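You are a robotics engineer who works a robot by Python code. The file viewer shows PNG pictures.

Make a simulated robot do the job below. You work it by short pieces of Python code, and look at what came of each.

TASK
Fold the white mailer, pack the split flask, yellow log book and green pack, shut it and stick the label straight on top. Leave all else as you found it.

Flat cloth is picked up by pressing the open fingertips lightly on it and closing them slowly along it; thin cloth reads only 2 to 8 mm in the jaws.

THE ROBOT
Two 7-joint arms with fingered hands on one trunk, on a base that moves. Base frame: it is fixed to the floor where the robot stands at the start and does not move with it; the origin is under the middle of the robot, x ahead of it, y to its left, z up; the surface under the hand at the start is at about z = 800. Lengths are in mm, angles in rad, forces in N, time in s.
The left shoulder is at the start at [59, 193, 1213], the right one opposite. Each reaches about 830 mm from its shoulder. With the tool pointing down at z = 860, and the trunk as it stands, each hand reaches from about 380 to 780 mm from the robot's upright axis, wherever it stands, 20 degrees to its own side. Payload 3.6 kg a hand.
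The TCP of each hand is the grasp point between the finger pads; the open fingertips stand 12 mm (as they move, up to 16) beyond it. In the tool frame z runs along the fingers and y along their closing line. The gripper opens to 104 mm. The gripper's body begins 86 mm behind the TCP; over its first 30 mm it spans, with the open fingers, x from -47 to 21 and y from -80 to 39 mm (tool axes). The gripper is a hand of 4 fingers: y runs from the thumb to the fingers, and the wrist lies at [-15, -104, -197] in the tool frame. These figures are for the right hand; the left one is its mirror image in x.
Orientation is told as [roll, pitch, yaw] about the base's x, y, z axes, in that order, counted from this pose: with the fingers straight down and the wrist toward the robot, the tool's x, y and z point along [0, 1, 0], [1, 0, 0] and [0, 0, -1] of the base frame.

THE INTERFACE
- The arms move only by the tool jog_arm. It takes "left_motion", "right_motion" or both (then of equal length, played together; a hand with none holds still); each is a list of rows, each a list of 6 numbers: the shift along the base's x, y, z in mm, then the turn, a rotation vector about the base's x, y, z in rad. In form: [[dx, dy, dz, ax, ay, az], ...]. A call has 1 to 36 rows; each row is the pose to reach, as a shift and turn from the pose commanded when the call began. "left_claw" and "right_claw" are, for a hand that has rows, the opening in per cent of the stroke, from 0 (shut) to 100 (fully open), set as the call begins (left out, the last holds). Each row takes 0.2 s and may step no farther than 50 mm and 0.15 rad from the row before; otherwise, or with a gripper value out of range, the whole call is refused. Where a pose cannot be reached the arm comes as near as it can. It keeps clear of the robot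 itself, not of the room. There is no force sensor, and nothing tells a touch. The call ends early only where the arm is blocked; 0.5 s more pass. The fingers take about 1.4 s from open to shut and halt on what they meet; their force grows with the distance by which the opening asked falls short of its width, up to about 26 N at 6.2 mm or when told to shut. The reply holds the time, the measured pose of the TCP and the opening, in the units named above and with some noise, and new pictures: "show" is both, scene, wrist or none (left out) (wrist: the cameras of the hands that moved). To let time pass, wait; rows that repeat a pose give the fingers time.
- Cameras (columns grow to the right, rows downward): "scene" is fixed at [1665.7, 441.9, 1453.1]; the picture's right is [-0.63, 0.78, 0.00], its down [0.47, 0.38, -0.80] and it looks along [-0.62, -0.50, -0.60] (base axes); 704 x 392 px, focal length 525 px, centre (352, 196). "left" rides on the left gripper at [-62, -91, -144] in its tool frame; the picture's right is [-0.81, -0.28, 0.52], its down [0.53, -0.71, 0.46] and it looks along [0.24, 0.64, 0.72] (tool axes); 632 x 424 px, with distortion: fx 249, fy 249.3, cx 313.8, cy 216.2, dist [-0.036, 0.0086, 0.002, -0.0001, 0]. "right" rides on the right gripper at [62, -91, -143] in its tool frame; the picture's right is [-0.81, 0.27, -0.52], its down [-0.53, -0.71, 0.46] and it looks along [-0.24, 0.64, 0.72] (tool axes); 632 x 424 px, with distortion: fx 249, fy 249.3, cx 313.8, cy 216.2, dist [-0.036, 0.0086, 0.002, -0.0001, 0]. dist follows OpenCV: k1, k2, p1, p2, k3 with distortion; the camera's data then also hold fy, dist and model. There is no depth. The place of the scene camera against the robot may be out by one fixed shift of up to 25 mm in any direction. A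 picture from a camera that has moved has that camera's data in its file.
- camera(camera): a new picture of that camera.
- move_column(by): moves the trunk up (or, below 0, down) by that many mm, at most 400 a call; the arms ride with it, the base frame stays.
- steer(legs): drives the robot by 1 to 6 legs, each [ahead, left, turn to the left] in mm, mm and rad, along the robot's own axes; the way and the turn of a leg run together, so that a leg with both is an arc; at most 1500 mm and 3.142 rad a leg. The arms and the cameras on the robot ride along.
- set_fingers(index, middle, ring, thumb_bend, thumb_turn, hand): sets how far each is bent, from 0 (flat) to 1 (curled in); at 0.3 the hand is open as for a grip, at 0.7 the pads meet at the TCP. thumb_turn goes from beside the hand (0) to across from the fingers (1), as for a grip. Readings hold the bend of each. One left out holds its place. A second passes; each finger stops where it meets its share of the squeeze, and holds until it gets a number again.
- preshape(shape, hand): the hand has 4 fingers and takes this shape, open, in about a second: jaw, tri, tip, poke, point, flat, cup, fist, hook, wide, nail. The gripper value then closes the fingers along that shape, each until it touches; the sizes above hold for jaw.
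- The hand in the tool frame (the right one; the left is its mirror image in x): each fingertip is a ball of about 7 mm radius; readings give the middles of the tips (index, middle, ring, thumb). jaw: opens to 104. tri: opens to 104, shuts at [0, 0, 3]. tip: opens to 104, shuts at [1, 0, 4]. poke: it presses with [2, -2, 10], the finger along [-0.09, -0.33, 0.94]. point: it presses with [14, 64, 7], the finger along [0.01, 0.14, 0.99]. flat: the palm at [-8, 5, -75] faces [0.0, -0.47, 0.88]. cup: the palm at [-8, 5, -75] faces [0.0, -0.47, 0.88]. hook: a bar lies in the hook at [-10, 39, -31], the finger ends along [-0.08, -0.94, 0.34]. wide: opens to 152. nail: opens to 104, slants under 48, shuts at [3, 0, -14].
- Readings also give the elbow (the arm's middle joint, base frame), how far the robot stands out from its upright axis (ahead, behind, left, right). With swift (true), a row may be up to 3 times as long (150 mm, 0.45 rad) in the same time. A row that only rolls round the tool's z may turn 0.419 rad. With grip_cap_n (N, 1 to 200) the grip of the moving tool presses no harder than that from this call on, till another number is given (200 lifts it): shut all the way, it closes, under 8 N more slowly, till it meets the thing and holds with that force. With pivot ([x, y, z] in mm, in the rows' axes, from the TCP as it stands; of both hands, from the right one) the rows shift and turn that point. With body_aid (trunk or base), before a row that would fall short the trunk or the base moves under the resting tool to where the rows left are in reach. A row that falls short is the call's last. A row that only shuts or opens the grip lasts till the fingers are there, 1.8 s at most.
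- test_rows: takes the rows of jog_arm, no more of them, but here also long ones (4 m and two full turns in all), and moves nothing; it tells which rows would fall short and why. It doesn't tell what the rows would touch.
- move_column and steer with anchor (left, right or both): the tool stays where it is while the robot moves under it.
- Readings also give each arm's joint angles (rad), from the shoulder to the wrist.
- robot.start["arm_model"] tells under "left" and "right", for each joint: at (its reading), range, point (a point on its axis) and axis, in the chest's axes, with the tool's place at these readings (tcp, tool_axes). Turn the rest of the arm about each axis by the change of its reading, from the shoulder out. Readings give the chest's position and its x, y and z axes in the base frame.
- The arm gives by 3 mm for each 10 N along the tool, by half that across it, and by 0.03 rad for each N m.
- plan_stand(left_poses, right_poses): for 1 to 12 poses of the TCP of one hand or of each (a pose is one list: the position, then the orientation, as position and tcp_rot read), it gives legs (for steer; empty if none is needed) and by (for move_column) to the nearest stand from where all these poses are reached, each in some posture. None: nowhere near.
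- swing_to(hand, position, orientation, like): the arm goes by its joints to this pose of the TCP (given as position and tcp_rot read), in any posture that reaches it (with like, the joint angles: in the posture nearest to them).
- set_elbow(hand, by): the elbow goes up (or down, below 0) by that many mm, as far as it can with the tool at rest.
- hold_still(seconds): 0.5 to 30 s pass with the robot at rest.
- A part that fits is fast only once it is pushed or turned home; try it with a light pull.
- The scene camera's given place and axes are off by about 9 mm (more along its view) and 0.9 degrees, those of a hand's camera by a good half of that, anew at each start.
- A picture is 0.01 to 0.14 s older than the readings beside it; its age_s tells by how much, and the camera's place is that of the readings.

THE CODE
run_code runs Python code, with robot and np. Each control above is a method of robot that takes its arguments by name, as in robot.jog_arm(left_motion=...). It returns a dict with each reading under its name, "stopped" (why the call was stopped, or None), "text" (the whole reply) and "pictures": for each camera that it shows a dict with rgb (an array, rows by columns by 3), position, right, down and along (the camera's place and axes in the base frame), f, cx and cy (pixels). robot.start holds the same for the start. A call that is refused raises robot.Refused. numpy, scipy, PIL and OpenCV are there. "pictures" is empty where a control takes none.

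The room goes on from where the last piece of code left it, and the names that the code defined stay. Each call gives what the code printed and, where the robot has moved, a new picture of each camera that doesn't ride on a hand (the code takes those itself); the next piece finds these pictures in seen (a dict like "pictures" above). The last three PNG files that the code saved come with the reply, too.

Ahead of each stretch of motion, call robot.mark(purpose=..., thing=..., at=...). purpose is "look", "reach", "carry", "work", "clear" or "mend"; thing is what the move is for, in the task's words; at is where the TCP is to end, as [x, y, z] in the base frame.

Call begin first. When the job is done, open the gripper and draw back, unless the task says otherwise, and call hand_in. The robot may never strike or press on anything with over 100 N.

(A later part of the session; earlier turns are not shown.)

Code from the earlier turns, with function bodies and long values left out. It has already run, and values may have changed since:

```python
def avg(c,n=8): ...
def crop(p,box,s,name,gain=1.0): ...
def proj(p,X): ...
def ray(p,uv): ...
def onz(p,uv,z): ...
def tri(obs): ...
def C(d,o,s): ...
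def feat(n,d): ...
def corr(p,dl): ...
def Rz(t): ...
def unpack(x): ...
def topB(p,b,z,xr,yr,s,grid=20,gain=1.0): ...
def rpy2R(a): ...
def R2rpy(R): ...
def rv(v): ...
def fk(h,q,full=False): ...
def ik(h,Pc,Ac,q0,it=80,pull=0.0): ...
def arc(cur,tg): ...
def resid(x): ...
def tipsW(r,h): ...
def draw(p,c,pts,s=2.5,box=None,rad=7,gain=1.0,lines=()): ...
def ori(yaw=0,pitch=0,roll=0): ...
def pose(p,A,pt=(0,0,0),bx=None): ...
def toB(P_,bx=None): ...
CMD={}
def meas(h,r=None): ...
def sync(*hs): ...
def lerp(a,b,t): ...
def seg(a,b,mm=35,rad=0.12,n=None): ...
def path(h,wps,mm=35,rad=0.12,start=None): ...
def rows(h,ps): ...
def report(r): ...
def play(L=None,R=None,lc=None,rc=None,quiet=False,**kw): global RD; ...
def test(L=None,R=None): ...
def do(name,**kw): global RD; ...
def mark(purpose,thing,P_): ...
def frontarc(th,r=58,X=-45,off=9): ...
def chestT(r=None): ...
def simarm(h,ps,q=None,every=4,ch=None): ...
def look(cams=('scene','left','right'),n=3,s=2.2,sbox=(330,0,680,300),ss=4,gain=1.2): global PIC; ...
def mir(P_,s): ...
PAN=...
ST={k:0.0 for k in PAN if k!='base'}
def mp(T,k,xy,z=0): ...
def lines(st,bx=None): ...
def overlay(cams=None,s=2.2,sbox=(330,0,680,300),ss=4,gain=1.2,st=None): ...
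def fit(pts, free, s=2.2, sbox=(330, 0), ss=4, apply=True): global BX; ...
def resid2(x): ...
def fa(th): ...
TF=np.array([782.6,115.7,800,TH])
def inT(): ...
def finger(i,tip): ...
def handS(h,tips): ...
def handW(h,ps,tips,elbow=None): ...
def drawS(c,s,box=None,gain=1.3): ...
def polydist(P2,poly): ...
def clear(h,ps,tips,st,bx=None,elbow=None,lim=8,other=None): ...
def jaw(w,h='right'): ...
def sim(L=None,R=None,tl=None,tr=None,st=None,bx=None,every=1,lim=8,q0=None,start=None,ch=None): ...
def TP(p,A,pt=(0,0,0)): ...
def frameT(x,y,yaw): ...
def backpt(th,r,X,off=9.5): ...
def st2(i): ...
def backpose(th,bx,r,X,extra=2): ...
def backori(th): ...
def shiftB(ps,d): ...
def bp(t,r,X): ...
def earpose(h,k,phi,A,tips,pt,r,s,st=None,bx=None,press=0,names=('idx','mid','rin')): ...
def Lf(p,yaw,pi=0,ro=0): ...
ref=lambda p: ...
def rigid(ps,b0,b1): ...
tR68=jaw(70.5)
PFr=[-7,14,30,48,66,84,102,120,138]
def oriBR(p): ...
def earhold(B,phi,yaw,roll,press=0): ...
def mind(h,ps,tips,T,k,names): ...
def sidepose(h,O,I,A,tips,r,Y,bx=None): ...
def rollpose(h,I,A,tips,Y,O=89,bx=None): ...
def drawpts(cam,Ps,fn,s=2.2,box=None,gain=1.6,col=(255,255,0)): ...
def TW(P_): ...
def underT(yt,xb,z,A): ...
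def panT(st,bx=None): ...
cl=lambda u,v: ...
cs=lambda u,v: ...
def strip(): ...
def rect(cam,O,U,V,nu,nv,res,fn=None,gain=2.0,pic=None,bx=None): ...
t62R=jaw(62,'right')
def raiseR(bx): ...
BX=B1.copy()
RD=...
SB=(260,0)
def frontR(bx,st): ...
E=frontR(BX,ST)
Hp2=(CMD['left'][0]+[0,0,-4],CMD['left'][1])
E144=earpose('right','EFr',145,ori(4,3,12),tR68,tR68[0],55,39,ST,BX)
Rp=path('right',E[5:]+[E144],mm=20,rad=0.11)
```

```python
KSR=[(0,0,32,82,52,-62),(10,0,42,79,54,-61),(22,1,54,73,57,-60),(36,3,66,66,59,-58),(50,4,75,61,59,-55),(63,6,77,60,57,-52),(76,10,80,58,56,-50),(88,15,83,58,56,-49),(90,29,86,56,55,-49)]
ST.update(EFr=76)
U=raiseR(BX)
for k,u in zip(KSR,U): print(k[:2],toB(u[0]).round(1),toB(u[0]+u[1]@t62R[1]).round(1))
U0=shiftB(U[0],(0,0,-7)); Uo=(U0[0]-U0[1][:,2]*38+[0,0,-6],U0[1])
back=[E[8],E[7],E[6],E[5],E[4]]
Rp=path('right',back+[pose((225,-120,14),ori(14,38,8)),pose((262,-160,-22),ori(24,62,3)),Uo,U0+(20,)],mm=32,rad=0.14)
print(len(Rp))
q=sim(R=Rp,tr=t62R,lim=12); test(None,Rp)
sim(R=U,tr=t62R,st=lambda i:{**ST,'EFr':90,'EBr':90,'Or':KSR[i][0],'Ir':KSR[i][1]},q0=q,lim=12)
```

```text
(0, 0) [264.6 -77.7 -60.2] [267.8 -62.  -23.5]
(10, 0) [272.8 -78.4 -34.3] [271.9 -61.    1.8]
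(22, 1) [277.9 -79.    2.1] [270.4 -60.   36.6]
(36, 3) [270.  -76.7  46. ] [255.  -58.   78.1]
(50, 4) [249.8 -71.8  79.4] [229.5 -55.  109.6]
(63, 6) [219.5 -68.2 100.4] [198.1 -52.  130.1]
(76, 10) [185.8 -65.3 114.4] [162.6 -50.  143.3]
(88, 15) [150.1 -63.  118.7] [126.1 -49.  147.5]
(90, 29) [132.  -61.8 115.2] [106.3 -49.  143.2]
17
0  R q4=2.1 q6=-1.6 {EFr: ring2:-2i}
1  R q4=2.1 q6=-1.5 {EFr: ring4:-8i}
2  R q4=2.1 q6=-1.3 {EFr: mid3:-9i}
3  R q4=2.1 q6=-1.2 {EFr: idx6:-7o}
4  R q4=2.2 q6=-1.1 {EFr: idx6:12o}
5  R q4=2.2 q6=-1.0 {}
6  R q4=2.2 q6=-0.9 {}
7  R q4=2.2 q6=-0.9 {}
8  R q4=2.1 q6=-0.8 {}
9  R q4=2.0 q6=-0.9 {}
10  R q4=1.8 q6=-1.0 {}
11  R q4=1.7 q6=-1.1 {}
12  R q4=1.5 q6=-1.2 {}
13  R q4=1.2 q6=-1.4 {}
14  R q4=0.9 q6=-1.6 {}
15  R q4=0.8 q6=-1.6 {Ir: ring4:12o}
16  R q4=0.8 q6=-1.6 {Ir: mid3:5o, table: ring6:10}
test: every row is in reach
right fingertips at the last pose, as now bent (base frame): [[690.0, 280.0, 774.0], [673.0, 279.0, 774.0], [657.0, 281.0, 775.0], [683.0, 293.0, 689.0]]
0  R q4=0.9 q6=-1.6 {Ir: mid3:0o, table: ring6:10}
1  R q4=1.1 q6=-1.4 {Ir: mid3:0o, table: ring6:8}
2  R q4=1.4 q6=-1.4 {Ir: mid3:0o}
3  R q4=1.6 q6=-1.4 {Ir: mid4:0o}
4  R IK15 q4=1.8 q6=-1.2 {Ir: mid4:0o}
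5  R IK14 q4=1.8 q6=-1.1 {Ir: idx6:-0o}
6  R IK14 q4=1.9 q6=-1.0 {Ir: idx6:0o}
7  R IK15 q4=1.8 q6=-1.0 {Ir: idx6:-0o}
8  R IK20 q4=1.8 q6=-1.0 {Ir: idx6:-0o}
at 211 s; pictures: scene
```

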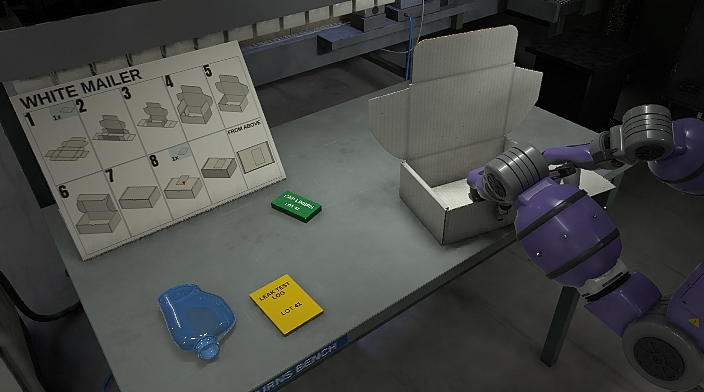

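```python
KRR=[(45,52,-52),(62,44,-52),(78,35,-52),(92,26,-52),(106,16,-50),(120,5,-48),(131,-4,-46)]
RRo=[rollpose('right',I,ori(88,p,0),t62R,Y,O=90)[0] for I,p,Y in KRR]
sq=pose((117,-44,30),ori(88,-2,0))
full=Rp[1::2]+U+RRo+[sq]
print(len(full)); test(None,full)
def trace(h,ps,q):
    c,A=chestT()
    for i,p in enumerate(ps):
        q,e=ik(h,A.T@(p[0]-c),A.T@p[1],q); print(i,q.round(2),round(e),toB(A@fk(h,q,True)[2][3]+c).round(0))
    return q
trace('right',U+RRo+[sq],q['right'])
qf=q['right'].copy(); qf[4]-=np.pi*np.sign(qf[4]); qf[5]*=-1; qf[6]-=np.pi*np.sign(qf[6]); print(qf)
trace('right',U+RRo+[sq],qf);
```

```text
25
test: right hand would fall short: row 13, 14, 15, 16, 17, 18, 19, 20, 21, 22 (row 13: joint 3, 7 at its end (1 is at the shoulder); short by 13.0 mm and 0.07 rad; another posture of the arm reaches the last pose; with body_aid the robot looks for a place from which the rows are in reach)
right fingertips at the last pose, as now bent (base frame): [[838.0, 175.0, 824.0], [830.0, 160.0, 824.0], [822.0, 146.0, 827.0], [761.0, 212.0, 828.0]]
0 [ 0.49  0.43 -1.1   0.86 -2.31 -1.55  2.95] 0 [ 486. -337.  122.]
1 [ 0.55  0.65 -1.25  1.11 -2.28 -1.45  2.97] 0 [ 541. -314.  152.]
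2 [ 0.86  0.89 -1.68  1.37 -2.14 -1.38  2.97] 0 [ 587. -255.  215.]
3 [ 1.5   0.93 -2.42  1.59 -1.95 -1.4   2.97] 0 [ 582. -176.  301.]
4 [ 1.74  0.96 -2.54  1.75 -1.98 -1.21  2.97] 15 [ 587. -163.  343.]
5 [ 1.83  0.93 -2.54  1.82 -1.94 -1.12  2.97] 14 [ 578. -152.  358.]
6 [ 1.9   0.87 -2.54  1.86 -1.88 -1.03  2.97] 14 [ 561. -137.  371.]
7 [ 1.93  0.76 -2.54  1.84 -1.82 -1.03  2.97] 15 [ 530. -119.  375.]
8 [ 1.95  0.7  -2.54  1.82 -1.79 -0.99  2.97] 20 [ 513. -110.  379.]
9 [ 1.99  0.65 -2.54  1.82 -1.74 -0.9   2.97] 25 [ 499. -103.  389.]
10 [ 2.04  0.63 -2.54  1.84 -1.68 -0.74  2.97] 21 [ 493. -100.  404.]
11 [ 2.11  0.59 -2.54  1.87 -1.6  -0.57  2.97] 16 [481. -96. 422.]
12 [ 2.17  0.53 -2.54  1.87 -1.51 -0.4   2.97] 12 [463. -92. 441.]
13 [ 1.87  0.69 -2.    1.8  -1.33  0.21  2.62] 0 [ 502. -107.  371.]
14 [ 2.06  0.51 -2.21  1.75 -1.44  0.23  2.93] 0 [451. -89. 418.]
15 [ 2.15  0.35 -2.33  1.69 -1.34  0.29  2.97] 0 [404. -84. 443.]
16 [ 2.09  0.42 -2.34  1.69 -1.37  0.23  2.9 ] 0 [425. -85. 423.]
[ 0.5   0.4  -1.11  0.79  0.82  1.58 -0.17]
0 [ 0.49  0.43 -1.1   0.86  0.83  1.55 -0.2 ] 0 [ 486. -337.  122.]
1 [ 0.5   0.63 -1.15  1.11  0.79  1.42 -0.14] 0 [ 540. -324.  149.]
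2 [ 0.57  0.87 -1.21  1.37  0.74  1.23 -0.03] 0 [ 594. -302.  196.]
3 [ 0.71  1.06 -1.27  1.59  0.64  1.02  0.14] 0 [ 627. -277.  247.]
4 [ 0.89  1.13 -1.33  1.7   0.49  0.87  0.35] 0 [ 634. -256.  276.]
5 [ 0.96  1.11 -1.33  1.77  0.47  0.75  0.4 ] 0 [ 628. -245.  277.]
6 [ 1.06  1.07 -1.36  1.8   0.41  0.64  0.49] 0 [ 615. -228.  276.]
7 [ 1.13  0.97 -1.4   1.77  0.37  0.6   0.55] 0 [ 593. -209.  267.]
8 [ 1.22  0.92 -1.46  1.73  0.31  0.58  0.63] 0 [ 578. -192.  268.]
9 [ 1.32  0.88 -1.54  1.69  0.25  0.54  0.73] 0 [ 563. -173.  278.]
10 [ 1.45  0.87 -1.65  1.74  0.18  0.4   0.84] 0 [ 558. -159.  297.]
11 [ 1.64  0.83 -1.83  1.78  0.12  0.25  0.99] 0 [ 546. -138.  327.]
12 [ 1.85  0.75 -2.05  1.81  0.1   0.14  1.14] 0 [ 520. -115.  367.]
13 [ 2.06  0.59 -2.28  1.8   0.14  0.06  1.28] 0 [475. -95. 416.]
14 [ 2.24  0.35 -2.49  1.75  0.24  0.05  1.42] 0 [409. -87. 465.]
15 [ 2.27  0.21 -2.54  1.69 -0.7   0.12  2.47] 0 [367. -90. 478.]
16 [ 2.19  0.31 -2.52  1.69 -0.74  0.09  2.4 ] 0 [394. -85. 452.]
at 211 s; pictures: scene
```

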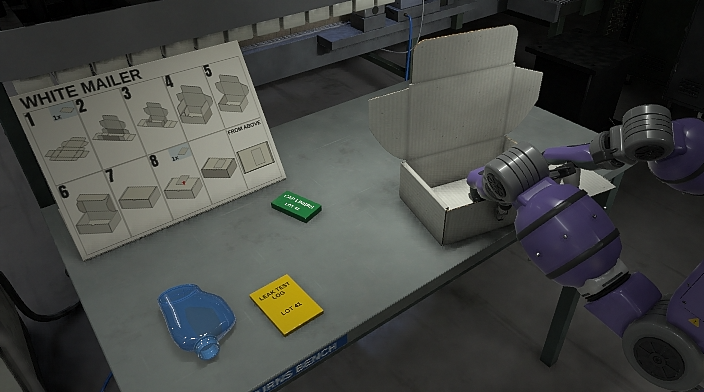

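```python
def ikw(h,ps,q0):
    c,A=chestT(); return ik(h,A.T@(ps[0]-c),A.T@ps[1],q0)
def fkw(h,q):
    c,A=chestT(); p,R_=fk(h,q)[:2]; return (A@p+c,A@R_)
def follow(h,ps,q):
    for p in ps: q,e=ikw(h,p,q)
    return q,e
def blend(h,qa,qb,n): return [fkw(h,qa+(qb-qa)*(i+1)/n) for i in range(n)]
S1=pose((215,-135,20),ori(14,34,8))
Rb=path('right',back+[S1],mm=32,rad=0.14)
qa,e=follow('right',Rb,np.array(RD['right_joint angles'])); print(qa.round(2),e)
qb,e=ikw('right',Uo,np.array([0.45,0.45,-1.1,1.0,0.83,1.5,-0.2])); print(qb.round(2),e)
Bl=blend('right',qa,qb,12)
for p in Bl:
    Ab=Rz(BX[3]).T@p[1]; print(toB(p[0]).round(0),toB(p[0],TF).round(0),Ab[:,2].round(2),clear('right',p,t62R,ST,lim=30))
```

```text
[ 0.16  0.69 -0.9   2.24 -1.01 -0.95  1.5 ] 0.04141972298433866
[ 0.42  0.45 -1.09  0.86  0.81  1.62 -0.19] 0.12865091763862632
[ 186. -163.  -32.] [  43. -207.  -32.] [-0.31  0.36 -0.88] {'Or': 'ring4:24o'}
[ 164. -195.  -73.] [  14. -232.  -73.] [-0.35  0.22 -0.91] {}
[ 147. -224. -101.] [ -10. -257. -101.] [-0.41  0.1  -0.91] {}
[ 134. -248. -116.] [ -28. -277. -116.] [-0.49  0.01 -0.87] {}
[ 125. -261. -122.] [ -40. -288. -122.] [-0.58 -0.04 -0.82] {}
[ 121. -263. -121.] [ -44. -288. -121.] [-0.67 -0.05 -0.74] {}
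[ 124. -252. -115.] [ -39. -278. -115.] [-0.76  0.   -0.65] {}
[ 135. -230. -107.] [ -23. -260. -107.] [-0.82  0.11 -0.55] {}
[ 156. -200.  -99.] [   4. -236.  -99.] [-0.85  0.27 -0.46] {}
[ 188. -167.  -90.] [  43. -211.  -90.] [-0.81  0.46 -0.36] {}
[ 232. -135.  -80.] [  93. -190.  -80.] [-0.7   0.66 -0.25] {}
[ 285. -110.  -68.] [ 151. -178.  -68.] [-0.52  0.84 -0.14] {'Ir': 'ring5:23o'}
at 211 s; pictures: none, as the robot has not moved
```

```python
def tst(L=None,R=None):
    a={}
    if L: a['left_motion']=rows('left',L)
    if R: a['right_motion']=rows('right',R)
    return robot.test_rows(**a)['text'].split('\n')[0]
tail=[U[1],U[3],U[5],U[8],RRo[2],RRo[4],RRo[6],sq]
Uo2=None
for via in [((260,-140,25),45,45),((260,-140,25),60,48),((270,-135,20),72,52),((300,-140,10),50,55),((300,-140,10),62,60),((290,-150,-20),70,55)]:
    V=pose(via[0],ori(via[1],via[2],0))
    Rp=path('right',[E[7],E[5],E[4]],mm=45,rad=0.3)+path('right',[V,Uo,U0],mm=45,rad=0.145,start=E[4])
    qq,e=follow('right',Rp,np.array(RD['right_joint angles']))
    print(via,len(Rp),qq.round(2),tst(None,Rp+tail)[:150])
```

```text
((260, -140, 25), 45, 45) 14 [ 0.51  0.4  -1.11  0.79 -2.31 -1.58  2.97] every row is in reach
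((260, -140, 25), 60, 48) 17 [ 0.31 -0.07  0.34  0.79 -0.59  1.51  0.37] every row is in reach
((270, -135, 20), 72, 52) 18 [ 0.31 -0.06  0.31  0.79 -0.56  1.5   0.36] every row is in reach
((300, -140, 10), 50, 55) 14 [ 0.51  0.4  -1.11  0.79 -2.32 -1.58  2.97] every row is in reach
((300, -140, 10), 62, 60) 17 [ 0.62  0.43 -1.44  0.79 -2.04 -1.68  2.9 ] every row is in reach
((290, -150, -20), 70, 55) 18 [ 0.32 -0.07  0.34  0.79 -0.59  1.51  0.38] every row is in reach
at 211 s; pictures: scene
```

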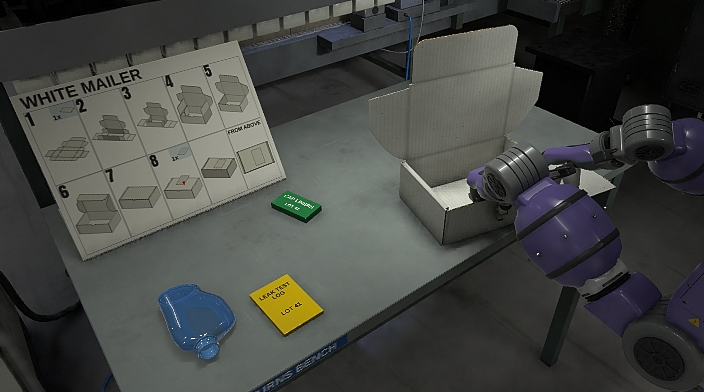

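```python
V=pose((268,-142,20),ori(56,48,0))
Rp=path('right',[E[7],E[6],E[5],E[4],pose((205,-100,24),ori(22,32,8)),V,pose((295,-140,-45),ori(40,72,0)),Uo,U0+(20,)],mm=34,rad=0.145)
print(len(Rp),tst(None,Rp+tail))
sim(R=Rp,tr=t62R,lim=14)
```

```text
19 every row is in reach
0  R q4=2.1 q6=-1.5 {EFr: ring4:-8i}
1  R q4=2.1 q6=-1.3 {EFr: mid3:-9i}
2  R q4=2.1 q6=-1.2 {EFr: idx6:-7o, Or: th6:12i}
3  R q4=2.2 q6=-1.1 {EFr: idx6:12o}
4  R q4=2.2 q6=-1.0 {}
5  R q4=2.2 q6=-0.8 {}
6  R q4=2.2 q6=-0.6 {}
7  R q4=2.2 q6=-0.5 {}
8  R q4=2.1 q6=-0.3 {}
9  R q4=2.1 q6=-0.4 {}
10  R q4=2.0 q6=-0.6 {}
11  R q4=1.9 q6=-0.7 {}
12  R q4=1.7 q6=-0.9 {}
13  R q4=1.5 q6=-1.1 {}
14  R q4=1.3 q6=-1.3 {}
15  R q4=1.1 q6=-1.4 {}
16  R q4=0.9 q6=-1.6 {}
17  R q4=0.8 q6=-1.6 {Ir: ring4:12o}
18  R q4=0.8 q6=-1.6 {Ir: mid3:5o, table: ring6:10}
at 211 s; pictures: scene
```

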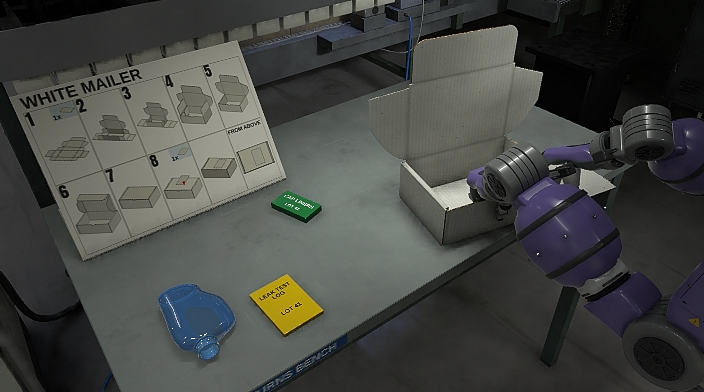

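```python
V=pose((262,-138,24),ori(64,48,0))
Rp=path('right',[E[7],E[6],E[5],E[4],V,Uo,U0+(20,)],mm=36,rad=0.145)
qq,e=follow('right',Rp,np.array(RD['right_joint angles']))
res=tst(None,Rp+tail); print(len(Rp),res,qq.round(2))
for p in Rp[3:]: print(toB(p[0]).round(0),clear('right',p,tR68,ST,lim=14))
```

```text
19 every row is in reach [ 0.31 -0.06  0.33  0.79 -0.58  1.51  0.37]
[168. -73.  23.] {'EFr': 'idx6:10o'}
[181. -82.  23.] {}
[195. -91.  23.] {}
[ 208. -101.   24.] {}
[ 222. -110.   24.] {}
[ 235. -119.   24.] {}
[ 249. -129.   24.] {}
[ 262. -138.   24.] {}
[ 266. -133.    9.] {}
[ 270. -129.   -7.] {}
[ 273. -124.  -22.] {'Ir': 'ring6:14i'}
[ 277. -119.  -37.] {'Ir': 'ring6:5i'}
[ 281. -114.  -53.] {'Ir': 'ring6:8o'}
[ 285. -110.  -68.] {}
[275. -94. -68.] {'Ir': 'ring4:9o'}
[265. -78. -67.] {'Ir': 'mid3:3o', 'table': 'ring6:10'}
at 211 s; pictures: scene
```

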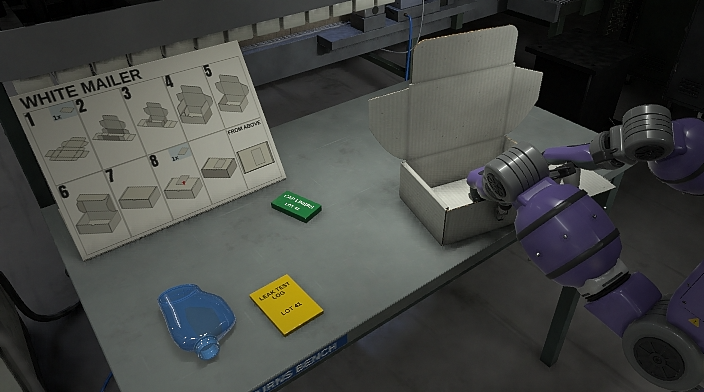

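```python
Uo2=shiftB(Uo,(2,-16,0))
Rp=path('right',[E[7],E[6],E[5],E[4],V,Uo2,U0+(24,)],mm=36,rad=0.145)
res=tst(None,Rp+tail); print(len(Rp),res)
if res.startswith('every'):
    mark('reach','white mailer right side flap',U0)
    play(None,Rp,rc=60)
    look(('left','right')); overlay(['left','right'])
```

```text
20 every row is in reach
left tcp [ -8.2 -85.   40.1] err [ 0.  -1.5  8.1] [15.  1. -1.] w 0.0 bend [0.71, 0.71, 0.72, 0.69, 1.0] elbow [ -15. -447.  103.]
   tips [[-0.9, -82.3, 38.4], [-19.8, -80.5, 34.5], [-34.3, -79.9, 34.5], [-6.8, -93.1, 38.1]] q [ 0.46  0.06  0.06  2.04 -2.62  1.46  2.91]
right tcp [263.3 -80.3 -66.5] err [-1.4 -2.6  0.7] [-1. -1.  3.] w 62.4 bend [0.46, 0.46, 0.46, 0.46, 1.0] elbow [ 399. -406.  100.]
   tips [[253.2, -76.3, -29.6], [267.4, -66.1, -29.5], [282.4, -60.5, -28.1], [263.7, -82.1, -105.8]] q [ 0.28  0.01  0.14  0.81 -0.39  1.47  0.3 ]
t 215.6 stopped None chest [ 205. -458.  423.] {"right joints allow a turn about the tool's z of": [0.175, -3.142]}
at 216 s; pictures: scene, left.png, right.png
```

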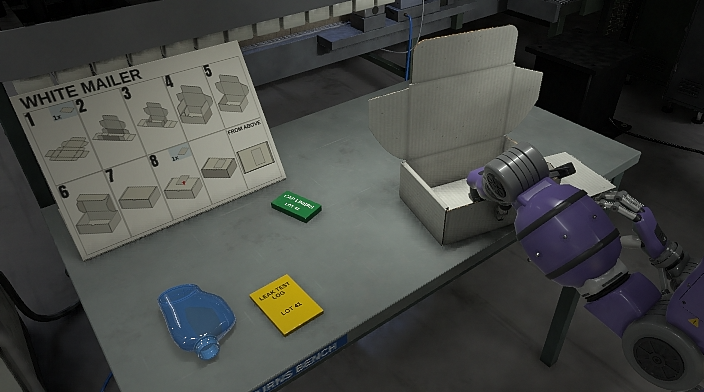

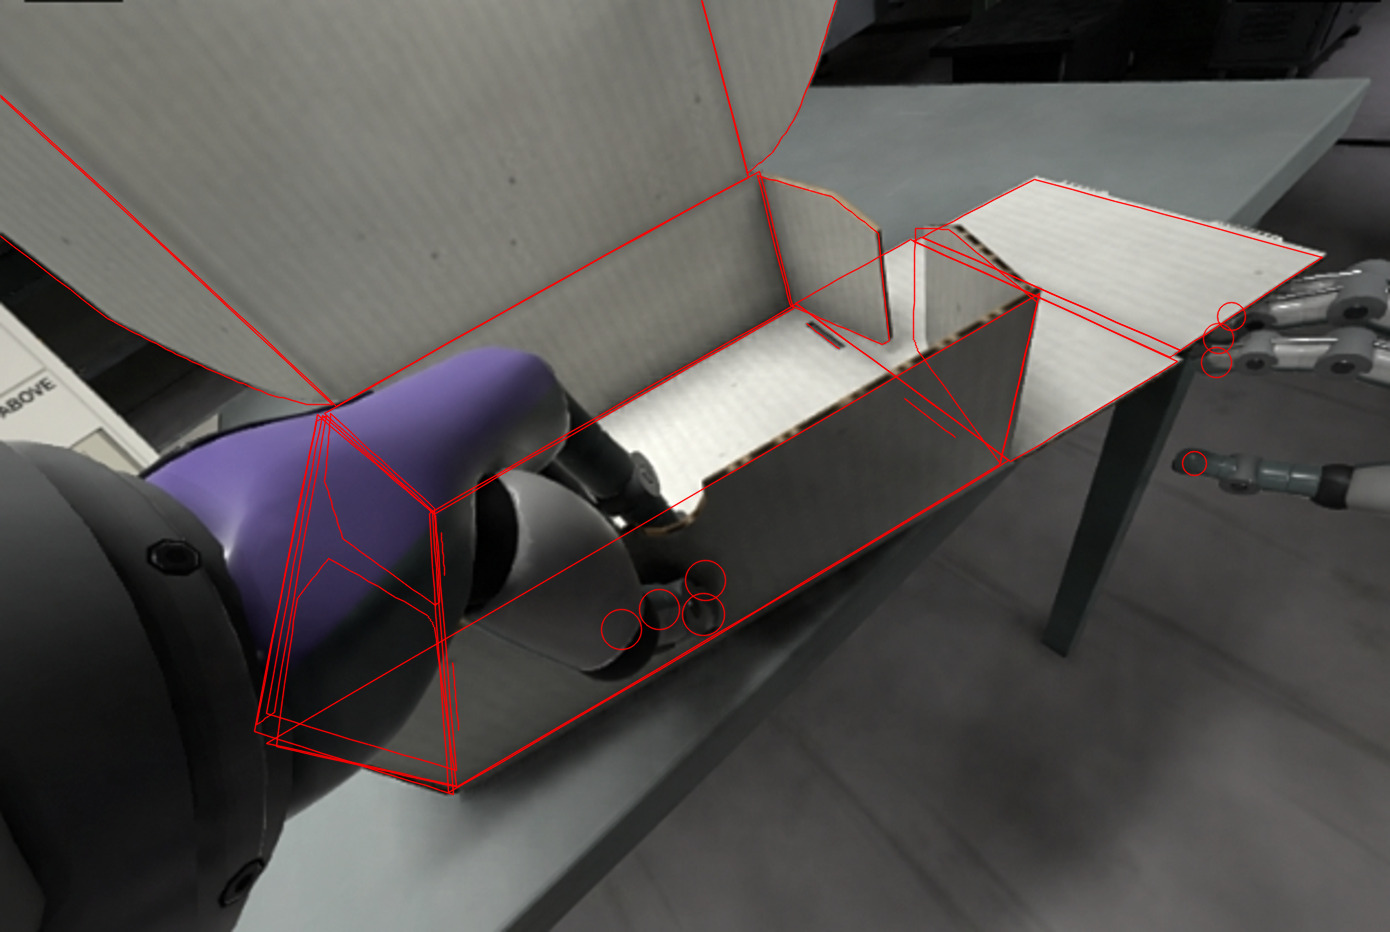

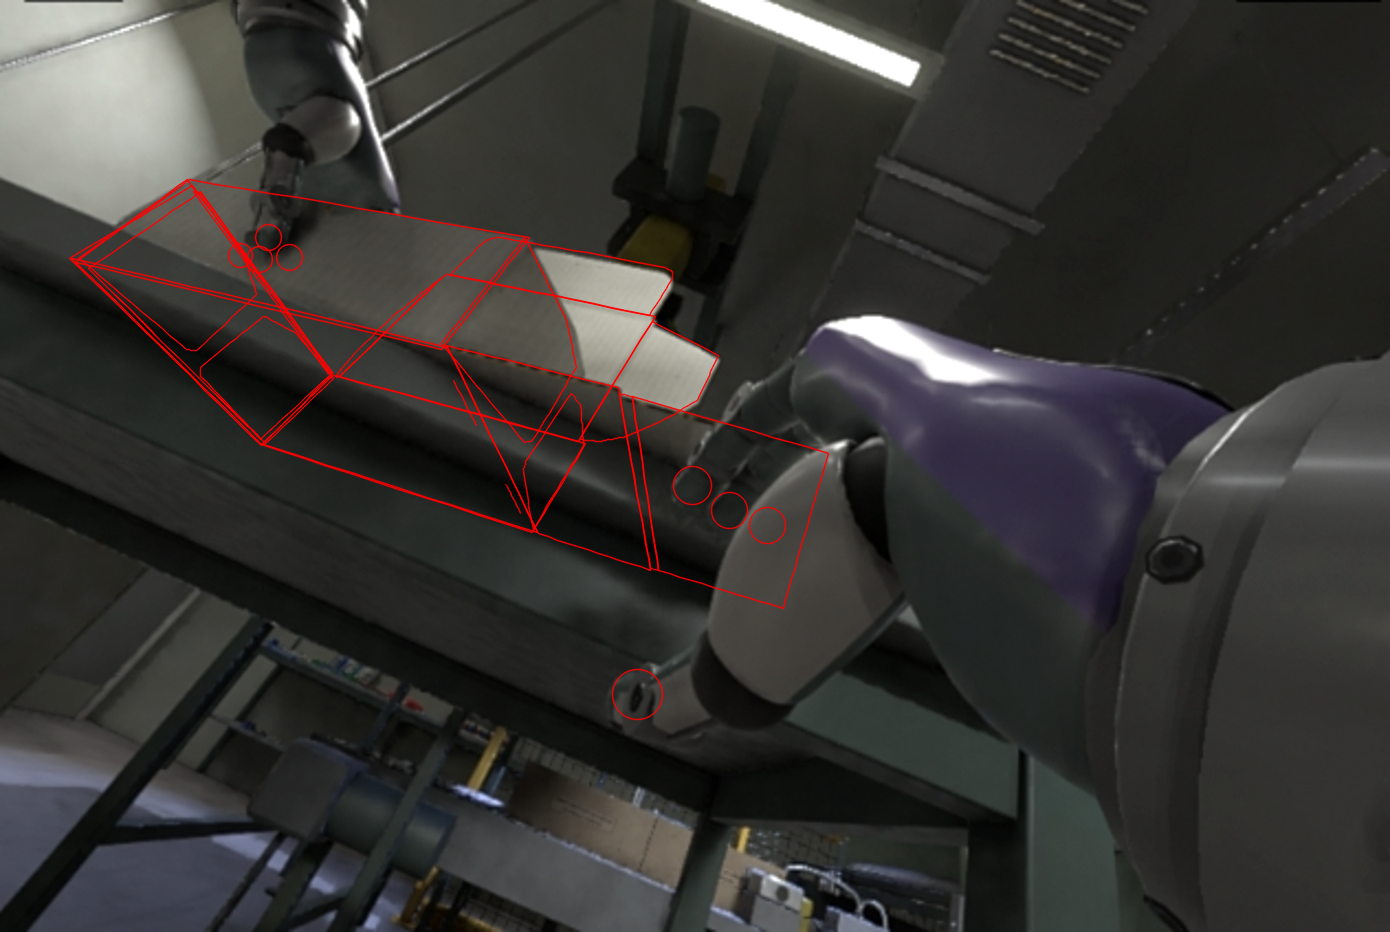

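```python
ST.update(EFr=73,F=86.5)
Rp=path('right',U[:6],mm=24,rad=0.12)
res=tst(None,Rp+U[6:]+RRo+[sq]); print(len(Rp),res)
if res.startswith('every'):
    mark('work','white mailer right side wall',Rp[-1])
    play(None,Rp)
    ST.update(Or=58,Ir=15,EFr=84,EBr=85)
    look(('left','right')); overlay(['left','right'])
```

```text
12 every row is in reach
left tcp [ -8.5 -84.2  40.7] err [-0.3 -0.6  8.7] [16.  1. -1.] w 0.0 bend [0.71, 0.71, 0.72, 0.69, 1.0] elbow [ -15. -447.  103.]
   tips [[-1.3, -81.5, 39.0], [-20.1, -79.6, 35.1], [-34.1, -80.3, 35.3], [-7.1, -92.3, 38.7]] q [ 0.46  0.06  0.06  2.04 -2.62  1.46  2.91]
right tcp [219.6 -69.9 100.9] err [ 0.1 -1.7  0.5] [ 2.  7. -1.] w 64.6 bend [0.43, 0.46, 0.46, 0.46, 1.0] elbow [ 587. -344.  179.]
   tips [[195.2, -70.2, 134.7], [200.0, -54.0, 131.7], [206.0, -39.3, 134.2], [236.8, -74.7, 64.1]] q [ 0.31  0.75 -0.33  1.78 -0.55  0.78  1.19]
t 218.5 stopped None chest [ 205. -458.  423.] {"right joints allow a turn about the tool's z of": [3.491, -4.014]}
at 219 s; pictures: scene, left.png, right.png
```

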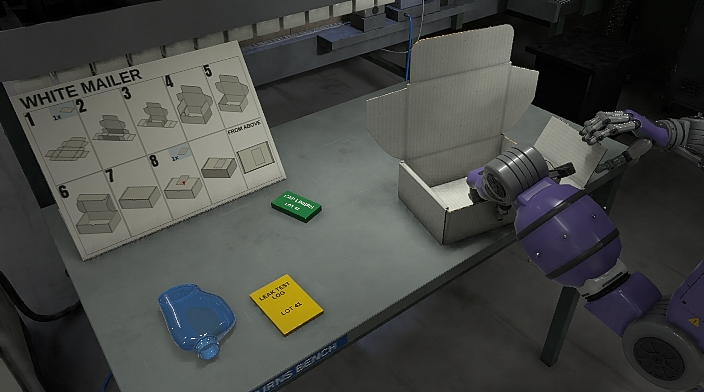

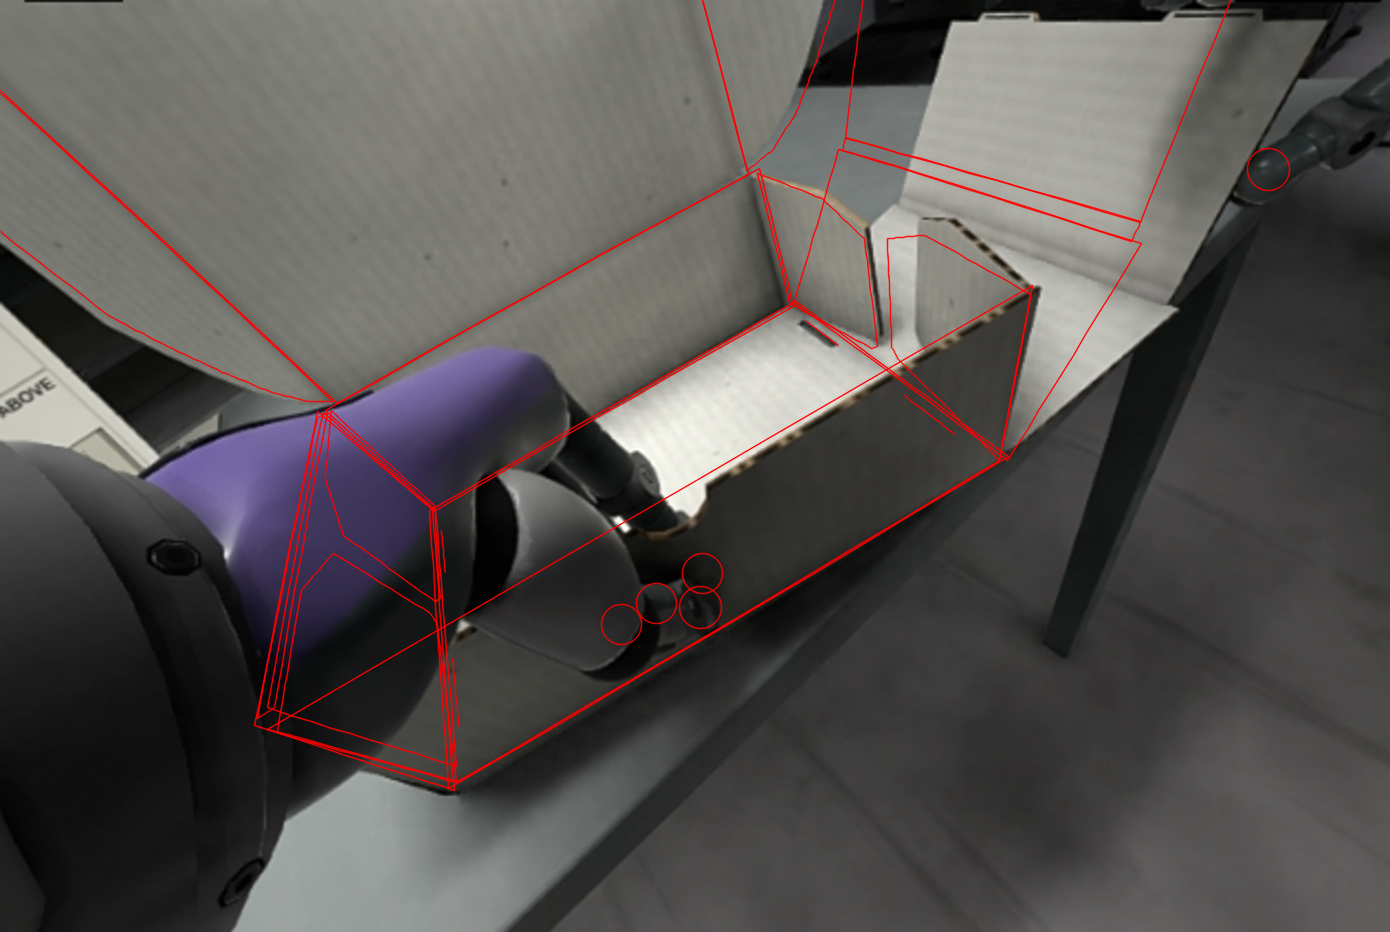

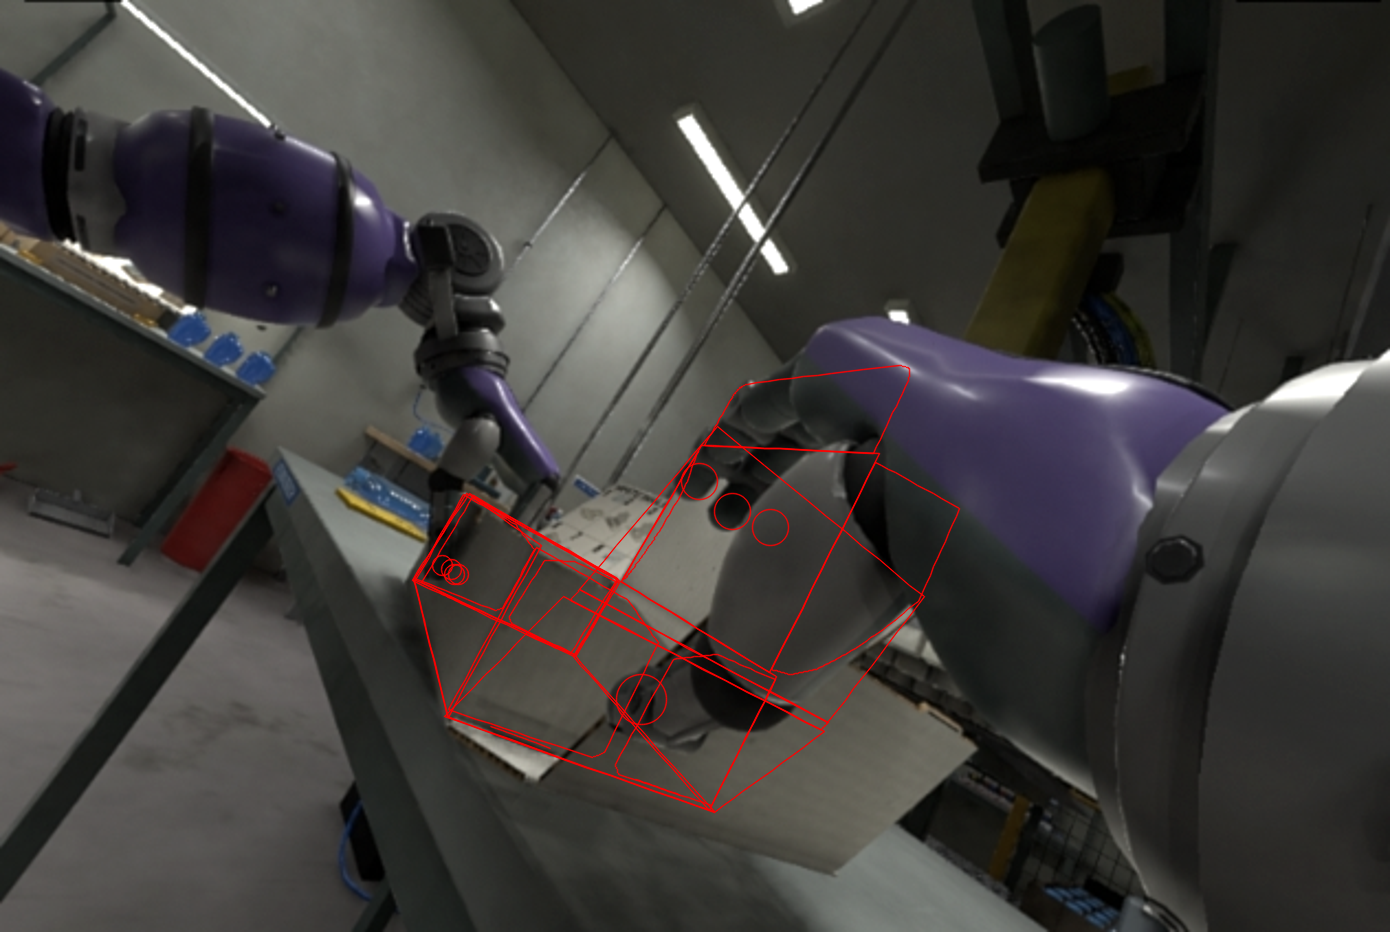

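```python
ST.update(Or=22,Ir=40,EFr=74,EBr=80)
pts=[('left','B',(123.2,165),(757,176)),('left','B',(123.2,82),(787,305)),('left','Ir',(297.5,75.8),(952,21)),('left','Ir',(297.5,-75.8),(1328,20)),('left','Or',(210,-83),(1178,309)),('left','Or',(210,83),(893,206)),('left','base',(119.7,60),(802,323)),('left','base',(119.7,27),(835,345)),('left','F',(123.2,-164.8),(1038,288)),('left','EBr',(200.8,146.8),(868,228)),('left','EFr',(200.8,-146.8),(920,219)),('left','Ol',(-126.3,-83),(452,793)),
('right','Or',(210,-83),(533,779)),('right','Ir',(297.5,75.8),(976,748)),('right','Or',(210,83),(836,873))]
st,bx=fit(pts,['x','y','yaw','B','F','EBr','EFr','Or','Ir'],sbox=SB); inT(); report(RD)
overlay(['left','right'])
T=panT(ST)
for k,xy in (('Or',(210,-83)),('Ir',(297.5,-75.8)),('EFr',(200.8,-89)),('EFr',(196,-85)),('EBr',(196,85))): print(k,toB(mp(T,k,xy)).round(1))
print(clear('right',meas('right',RD),RD['right_fingertips'],ST,lim=25))
```

```text
{'x': -0.2, 'y': 0.6, 'yaw': 1.3, 'B': 89.1, 'F': 83.8, 'EBr': 80.6, 'EFr': 73.4, 'Or': 15.2, 'Ir': 50.1} res [3.8 0.6 2.  2.2 0.3 1.1 1.4 0.7 1.6 0.4 1.1 3.  1.8 0.5 1.7]
box in table frame [-99.5  -3.5   0. ] -12.4
left tcp [-10.2 -84.6  40.7] err [-0.3 -0.6  8.7] [16.  1. -1.] w 0.0 bend [0.71, 0.71, 0.72, 0.69, 1.0] elbow [ -25. -447.  103.]
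   tips [[-2.9, -82.1, 39.0], [-21.7, -79.8, 35.1], [-35.7, -80.1, 35.3], [-9.0, -92.7, 38.7]] q [ 0.46  0.06  0.06  2.04 -2.62  1.46  2.91]
right tcp [218.2 -75.5 100.9] err [ 0.1 -1.7  0.5] [ 2.  7. -1.] w 64.6 bend [0.43, 0.46, 0.46, 0.46, 1.0] elbow [ 579. -358.  179.]
   tips [[193.8, -75.2, 134.7], [198.9, -59.1, 131.7], [205.2, -44.6, 134.2], [235.2, -80.7, 64.1]] q [ 0.31  0.75 -0.33  1.78 -0.55  0.78  1.19]
t 218.5 stopped None chest [ 195. -463.  423.] {"right joints allow a turn about the tool's z of": [3.491, -4.014]}
Or [206.7 -83.   24.4]
Ir [244.5 -75.8 101.7]
EFr [144.2  -8.5  16.3]
EFr [142.8 -12.6  11.8]
EBr [133.9  10.    5.4]
{'Ir': 'th6:-3o'}
at 219 s; pictures: left.png, right.png
```

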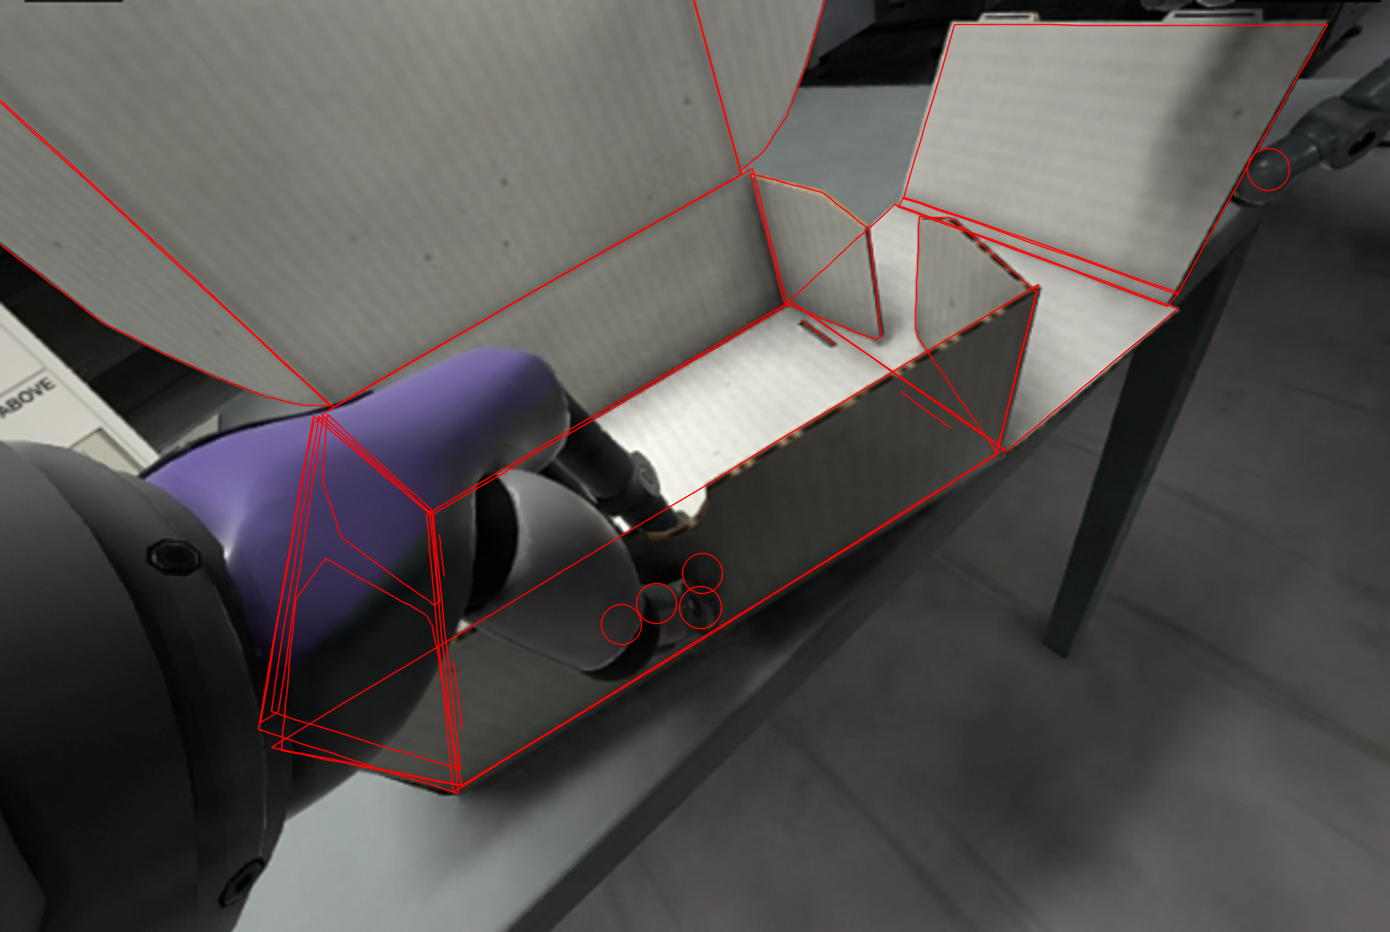

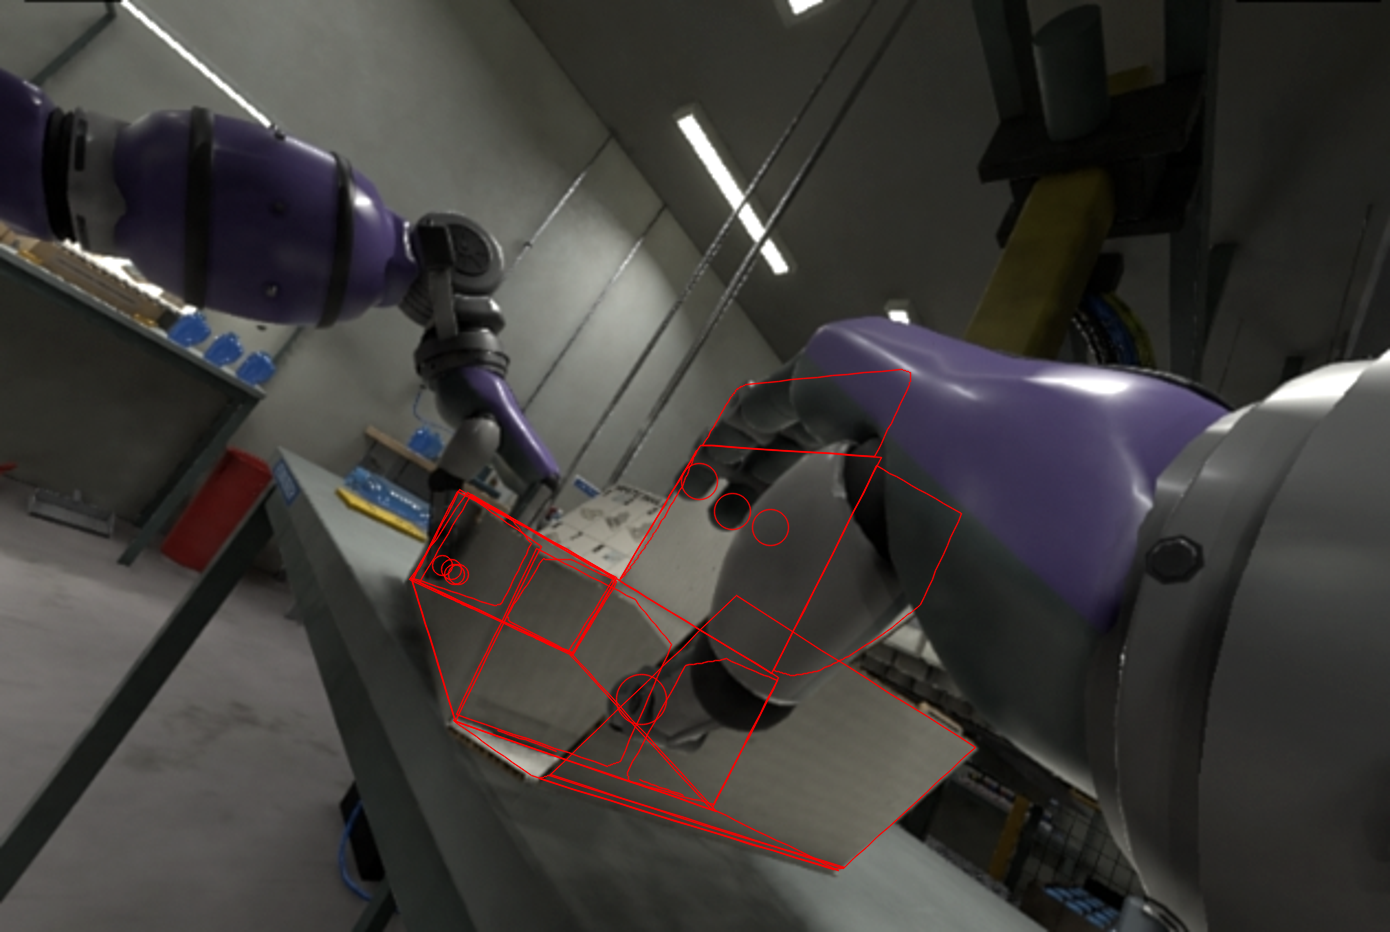

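```python
def earang(h,ps,tips,k,st,lo=60,hi=179):
    # least ear angle that clears the hand, coming from the folded side
    Pw,R_,N=handW(h,ps,tips); last=None
    for a in np.arange(hi,lo,-0.5):
        T=panT({**st,k:a}); l=(Pw-T[k][1])@T[k][0]; d=np.hypot(polydist(l[:,:2],PAN[k][3]),l[:,2]+1.2)-R_-1.2
        i=d.argmin()
        if d[i]<0: return a,N[i],round(abs(l[i,0])-123.2),round(abs(l[i,1])-82)
    return None
stq={**ST,'Or':8,'Ir':35}
Asp=ori(0,6,10)
for X,w in ((165,29),(150,29),(130,29),(110,29),(95,29),(90,50),(84,70),(80,85),(78,95),(78,104)):
    ps=pose((X,-3,36),Asp); t=jaw(w)
    print(X,w,earang('right',ps,t,'EBr',stq),earang('right',ps,t,'EFr',stq),{k:v for k,v in clear('right',ps,t,{**stq,'EBr':178,'EFr':178},lim=12,other=handW('left',meas('left',RD),RD['left_fingertips'],np.array(RD['left_elbow']))).items() if k[0]!='E'})
```

```text
165 29 (np.float64(68.0), 'idx6', 72, 31) (np.float64(62.5), 'th5', 72, 21) {'Or': 'th6:10i'}
150 29 (np.float64(80.0), 'idx6', 66, 31) (np.float64(74.5), 'th5', 65, 21) {}
130 29 (np.float64(98.0), 'idx4', 55, 46) (np.float64(94.0), 'th4', 51, 39) {}
110 29 (np.float64(118.0), 'idx2', 54, 68) (np.float64(118.5), 'th2', 45, 69) {}
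95 29 (np.float64(130.5), 'idx2', 60, 68) (np.float64(133.5), 'th2', 50, 69) {}
90 50 (np.float64(137.5), 'idx4', 60, 48) (np.float64(140.5), 'th2', 49, 70) {}
84 70 (np.float64(146.5), 'idx4', 59, 50) (np.float64(148.0), 'th4', 52, 41) {}
80 85 (np.float64(152.5), 'idx4', 59, 52) (np.float64(155.0), 'th4', 52, 41) {}
78 95 (np.float64(157.0), 'idx6', 60, 36) (np.float64(159.5), 'th6', 52, 19) {}
78 104 (np.float64(161.0), 'idx6', 58, 38) (np.float64(164.5), 'th6', 50, 20) {}
at 219 s; pictures: none, as the robot has not moved
```

```python
S0=pose((166,-1,37),Asp)
Rp=path('right',[shiftB(CMD['right'],(6,-24,0))+(12,),pose((215,-95,95),ori(58,46,2)),pose((180,-35,75),ori(20,20,8)),S0],mm=30,rad=0.145)
In=path('right',[pose((96,0,37),Asp)],mm=18,start=S0)
Op=path('right',[pose((72,1,37),Asp)],mm=4,start=In[-1])
print(len(Rp),len(In),len(Op),tst(None,Rp+In+Op[-1:]))
for i,p in enumerate(Rp):
    t=jaw(max(29,62-14*i)); print(i,toB(p[0]).round(0),clear('right',p,t,ST,lim=12),clear('right',p,t,stq,lim=12))
ps=Op[-1]; t=jaw(104); print(earang('right',ps,t,'EBr',stq),earang('right',ps,t,'EFr',stq),clear('right',ps,t,{**stq,'EBr':178,'EFr':178},lim=14,other=handW('left',meas('left',RD),RD['left_fingertips'],np.array(RD['left_elbow']))))
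```

```text
15 4 7 every row is in reach
0 [220. -82. 100.] {'Ir': 'th6:-0o'} {'Ir': 'th4:10i'}
1 [222. -90. 100.] {'Ir': 'th6:6i'} {}
2 [224. -98. 100.] {} {}
3 [221. -97.  99.] {} {}
4 [218. -96.  97.] {} {}
5 [215. -95.  95.] {} {}
6 [209. -85.  92.] {'Ir': 'th5:11i'} {}
7 [203. -75.  88.] {'Ir': 'th5:10i'} {}
8 [197. -65.  85.] {'Ir': 'th4:10i'} {}
9 [192. -55.  82.] {} {}
10 [186. -45.  78.] {} {}
11 [180. -35.  75.] {} {}
12 [175. -24.  62.] {} {}
13 [171. -12.  50.] {} {}
14 [166.  -1.  37.] {'Or': 'ring6:4i', 'Ir': 'ring6:11i'} {'Or': 'th6:11i'}
(np.float64(167.0), 'mid4', 41, 53) (np.float64(162.0), 'th6', 57, 20) {'B': 'mid4:9i', 'EBr': 'mid4:8o'}
at 219 s; pictures: scene
```

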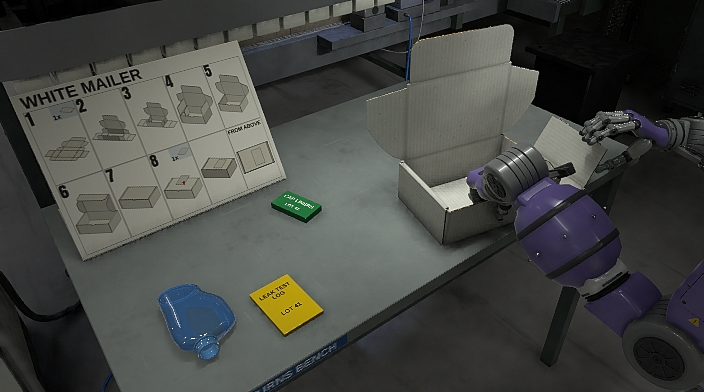

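```python
S0=pose((164,-1,41),Asp)
Rp=path('right',[shiftB(CMD['right'],(6,-24,0))+(12,),pose((215,-95,95),ori(58,46,2)),pose((180,-35,75),ori(20,20,8)),S0],mm=30,rad=0.145)
mark('mend','white mailer right ears',S0)
play(None,Rp,rc=28)
ST.update(Or=8,Ir=35)
look(('left','right')); overlay(['left','right'])
```

```text
left tcp [-10.3 -84.5  40.6] err [-0.4 -0.5  8.6] [15.  1. -1.] w 0.0 bend [0.71, 0.71, 0.72, 0.69, 1.0] elbow [ -25. -447.  103.]
   tips [[-3.0, -82.0, 38.9], [-21.8, -79.7, 35.0], [-35.7, -80.1, 35.2], [-9.1, -92.6, 38.6]] q [ 0.46  0.06  0.06  2.04 -2.62  1.46  2.91]
right tcp [163.5  -4.   40.8] err [-0.5 -3.  -0.2] [ 1.  1. -1.] w 29.3 bend [0.59, 0.59, 0.59, 0.59, 1.0] elbow [ 477. -231.  168.]
   tips [[157.2, 16.8, 40.3], [173.4, 17.7, 36.6], [190.2, 18.5, 36.6], [163.4, -27.4, 35.0]] q [ 0.91  0.52 -0.94  1.99  0.05 -1.42  1.29]
t 222.1 stopped None chest [ 195. -463.  423.] {"right joints allow a turn about the tool's z of": [1.396, -4.189]}
at 222 s; pictures: scene, left.png, right.png
```

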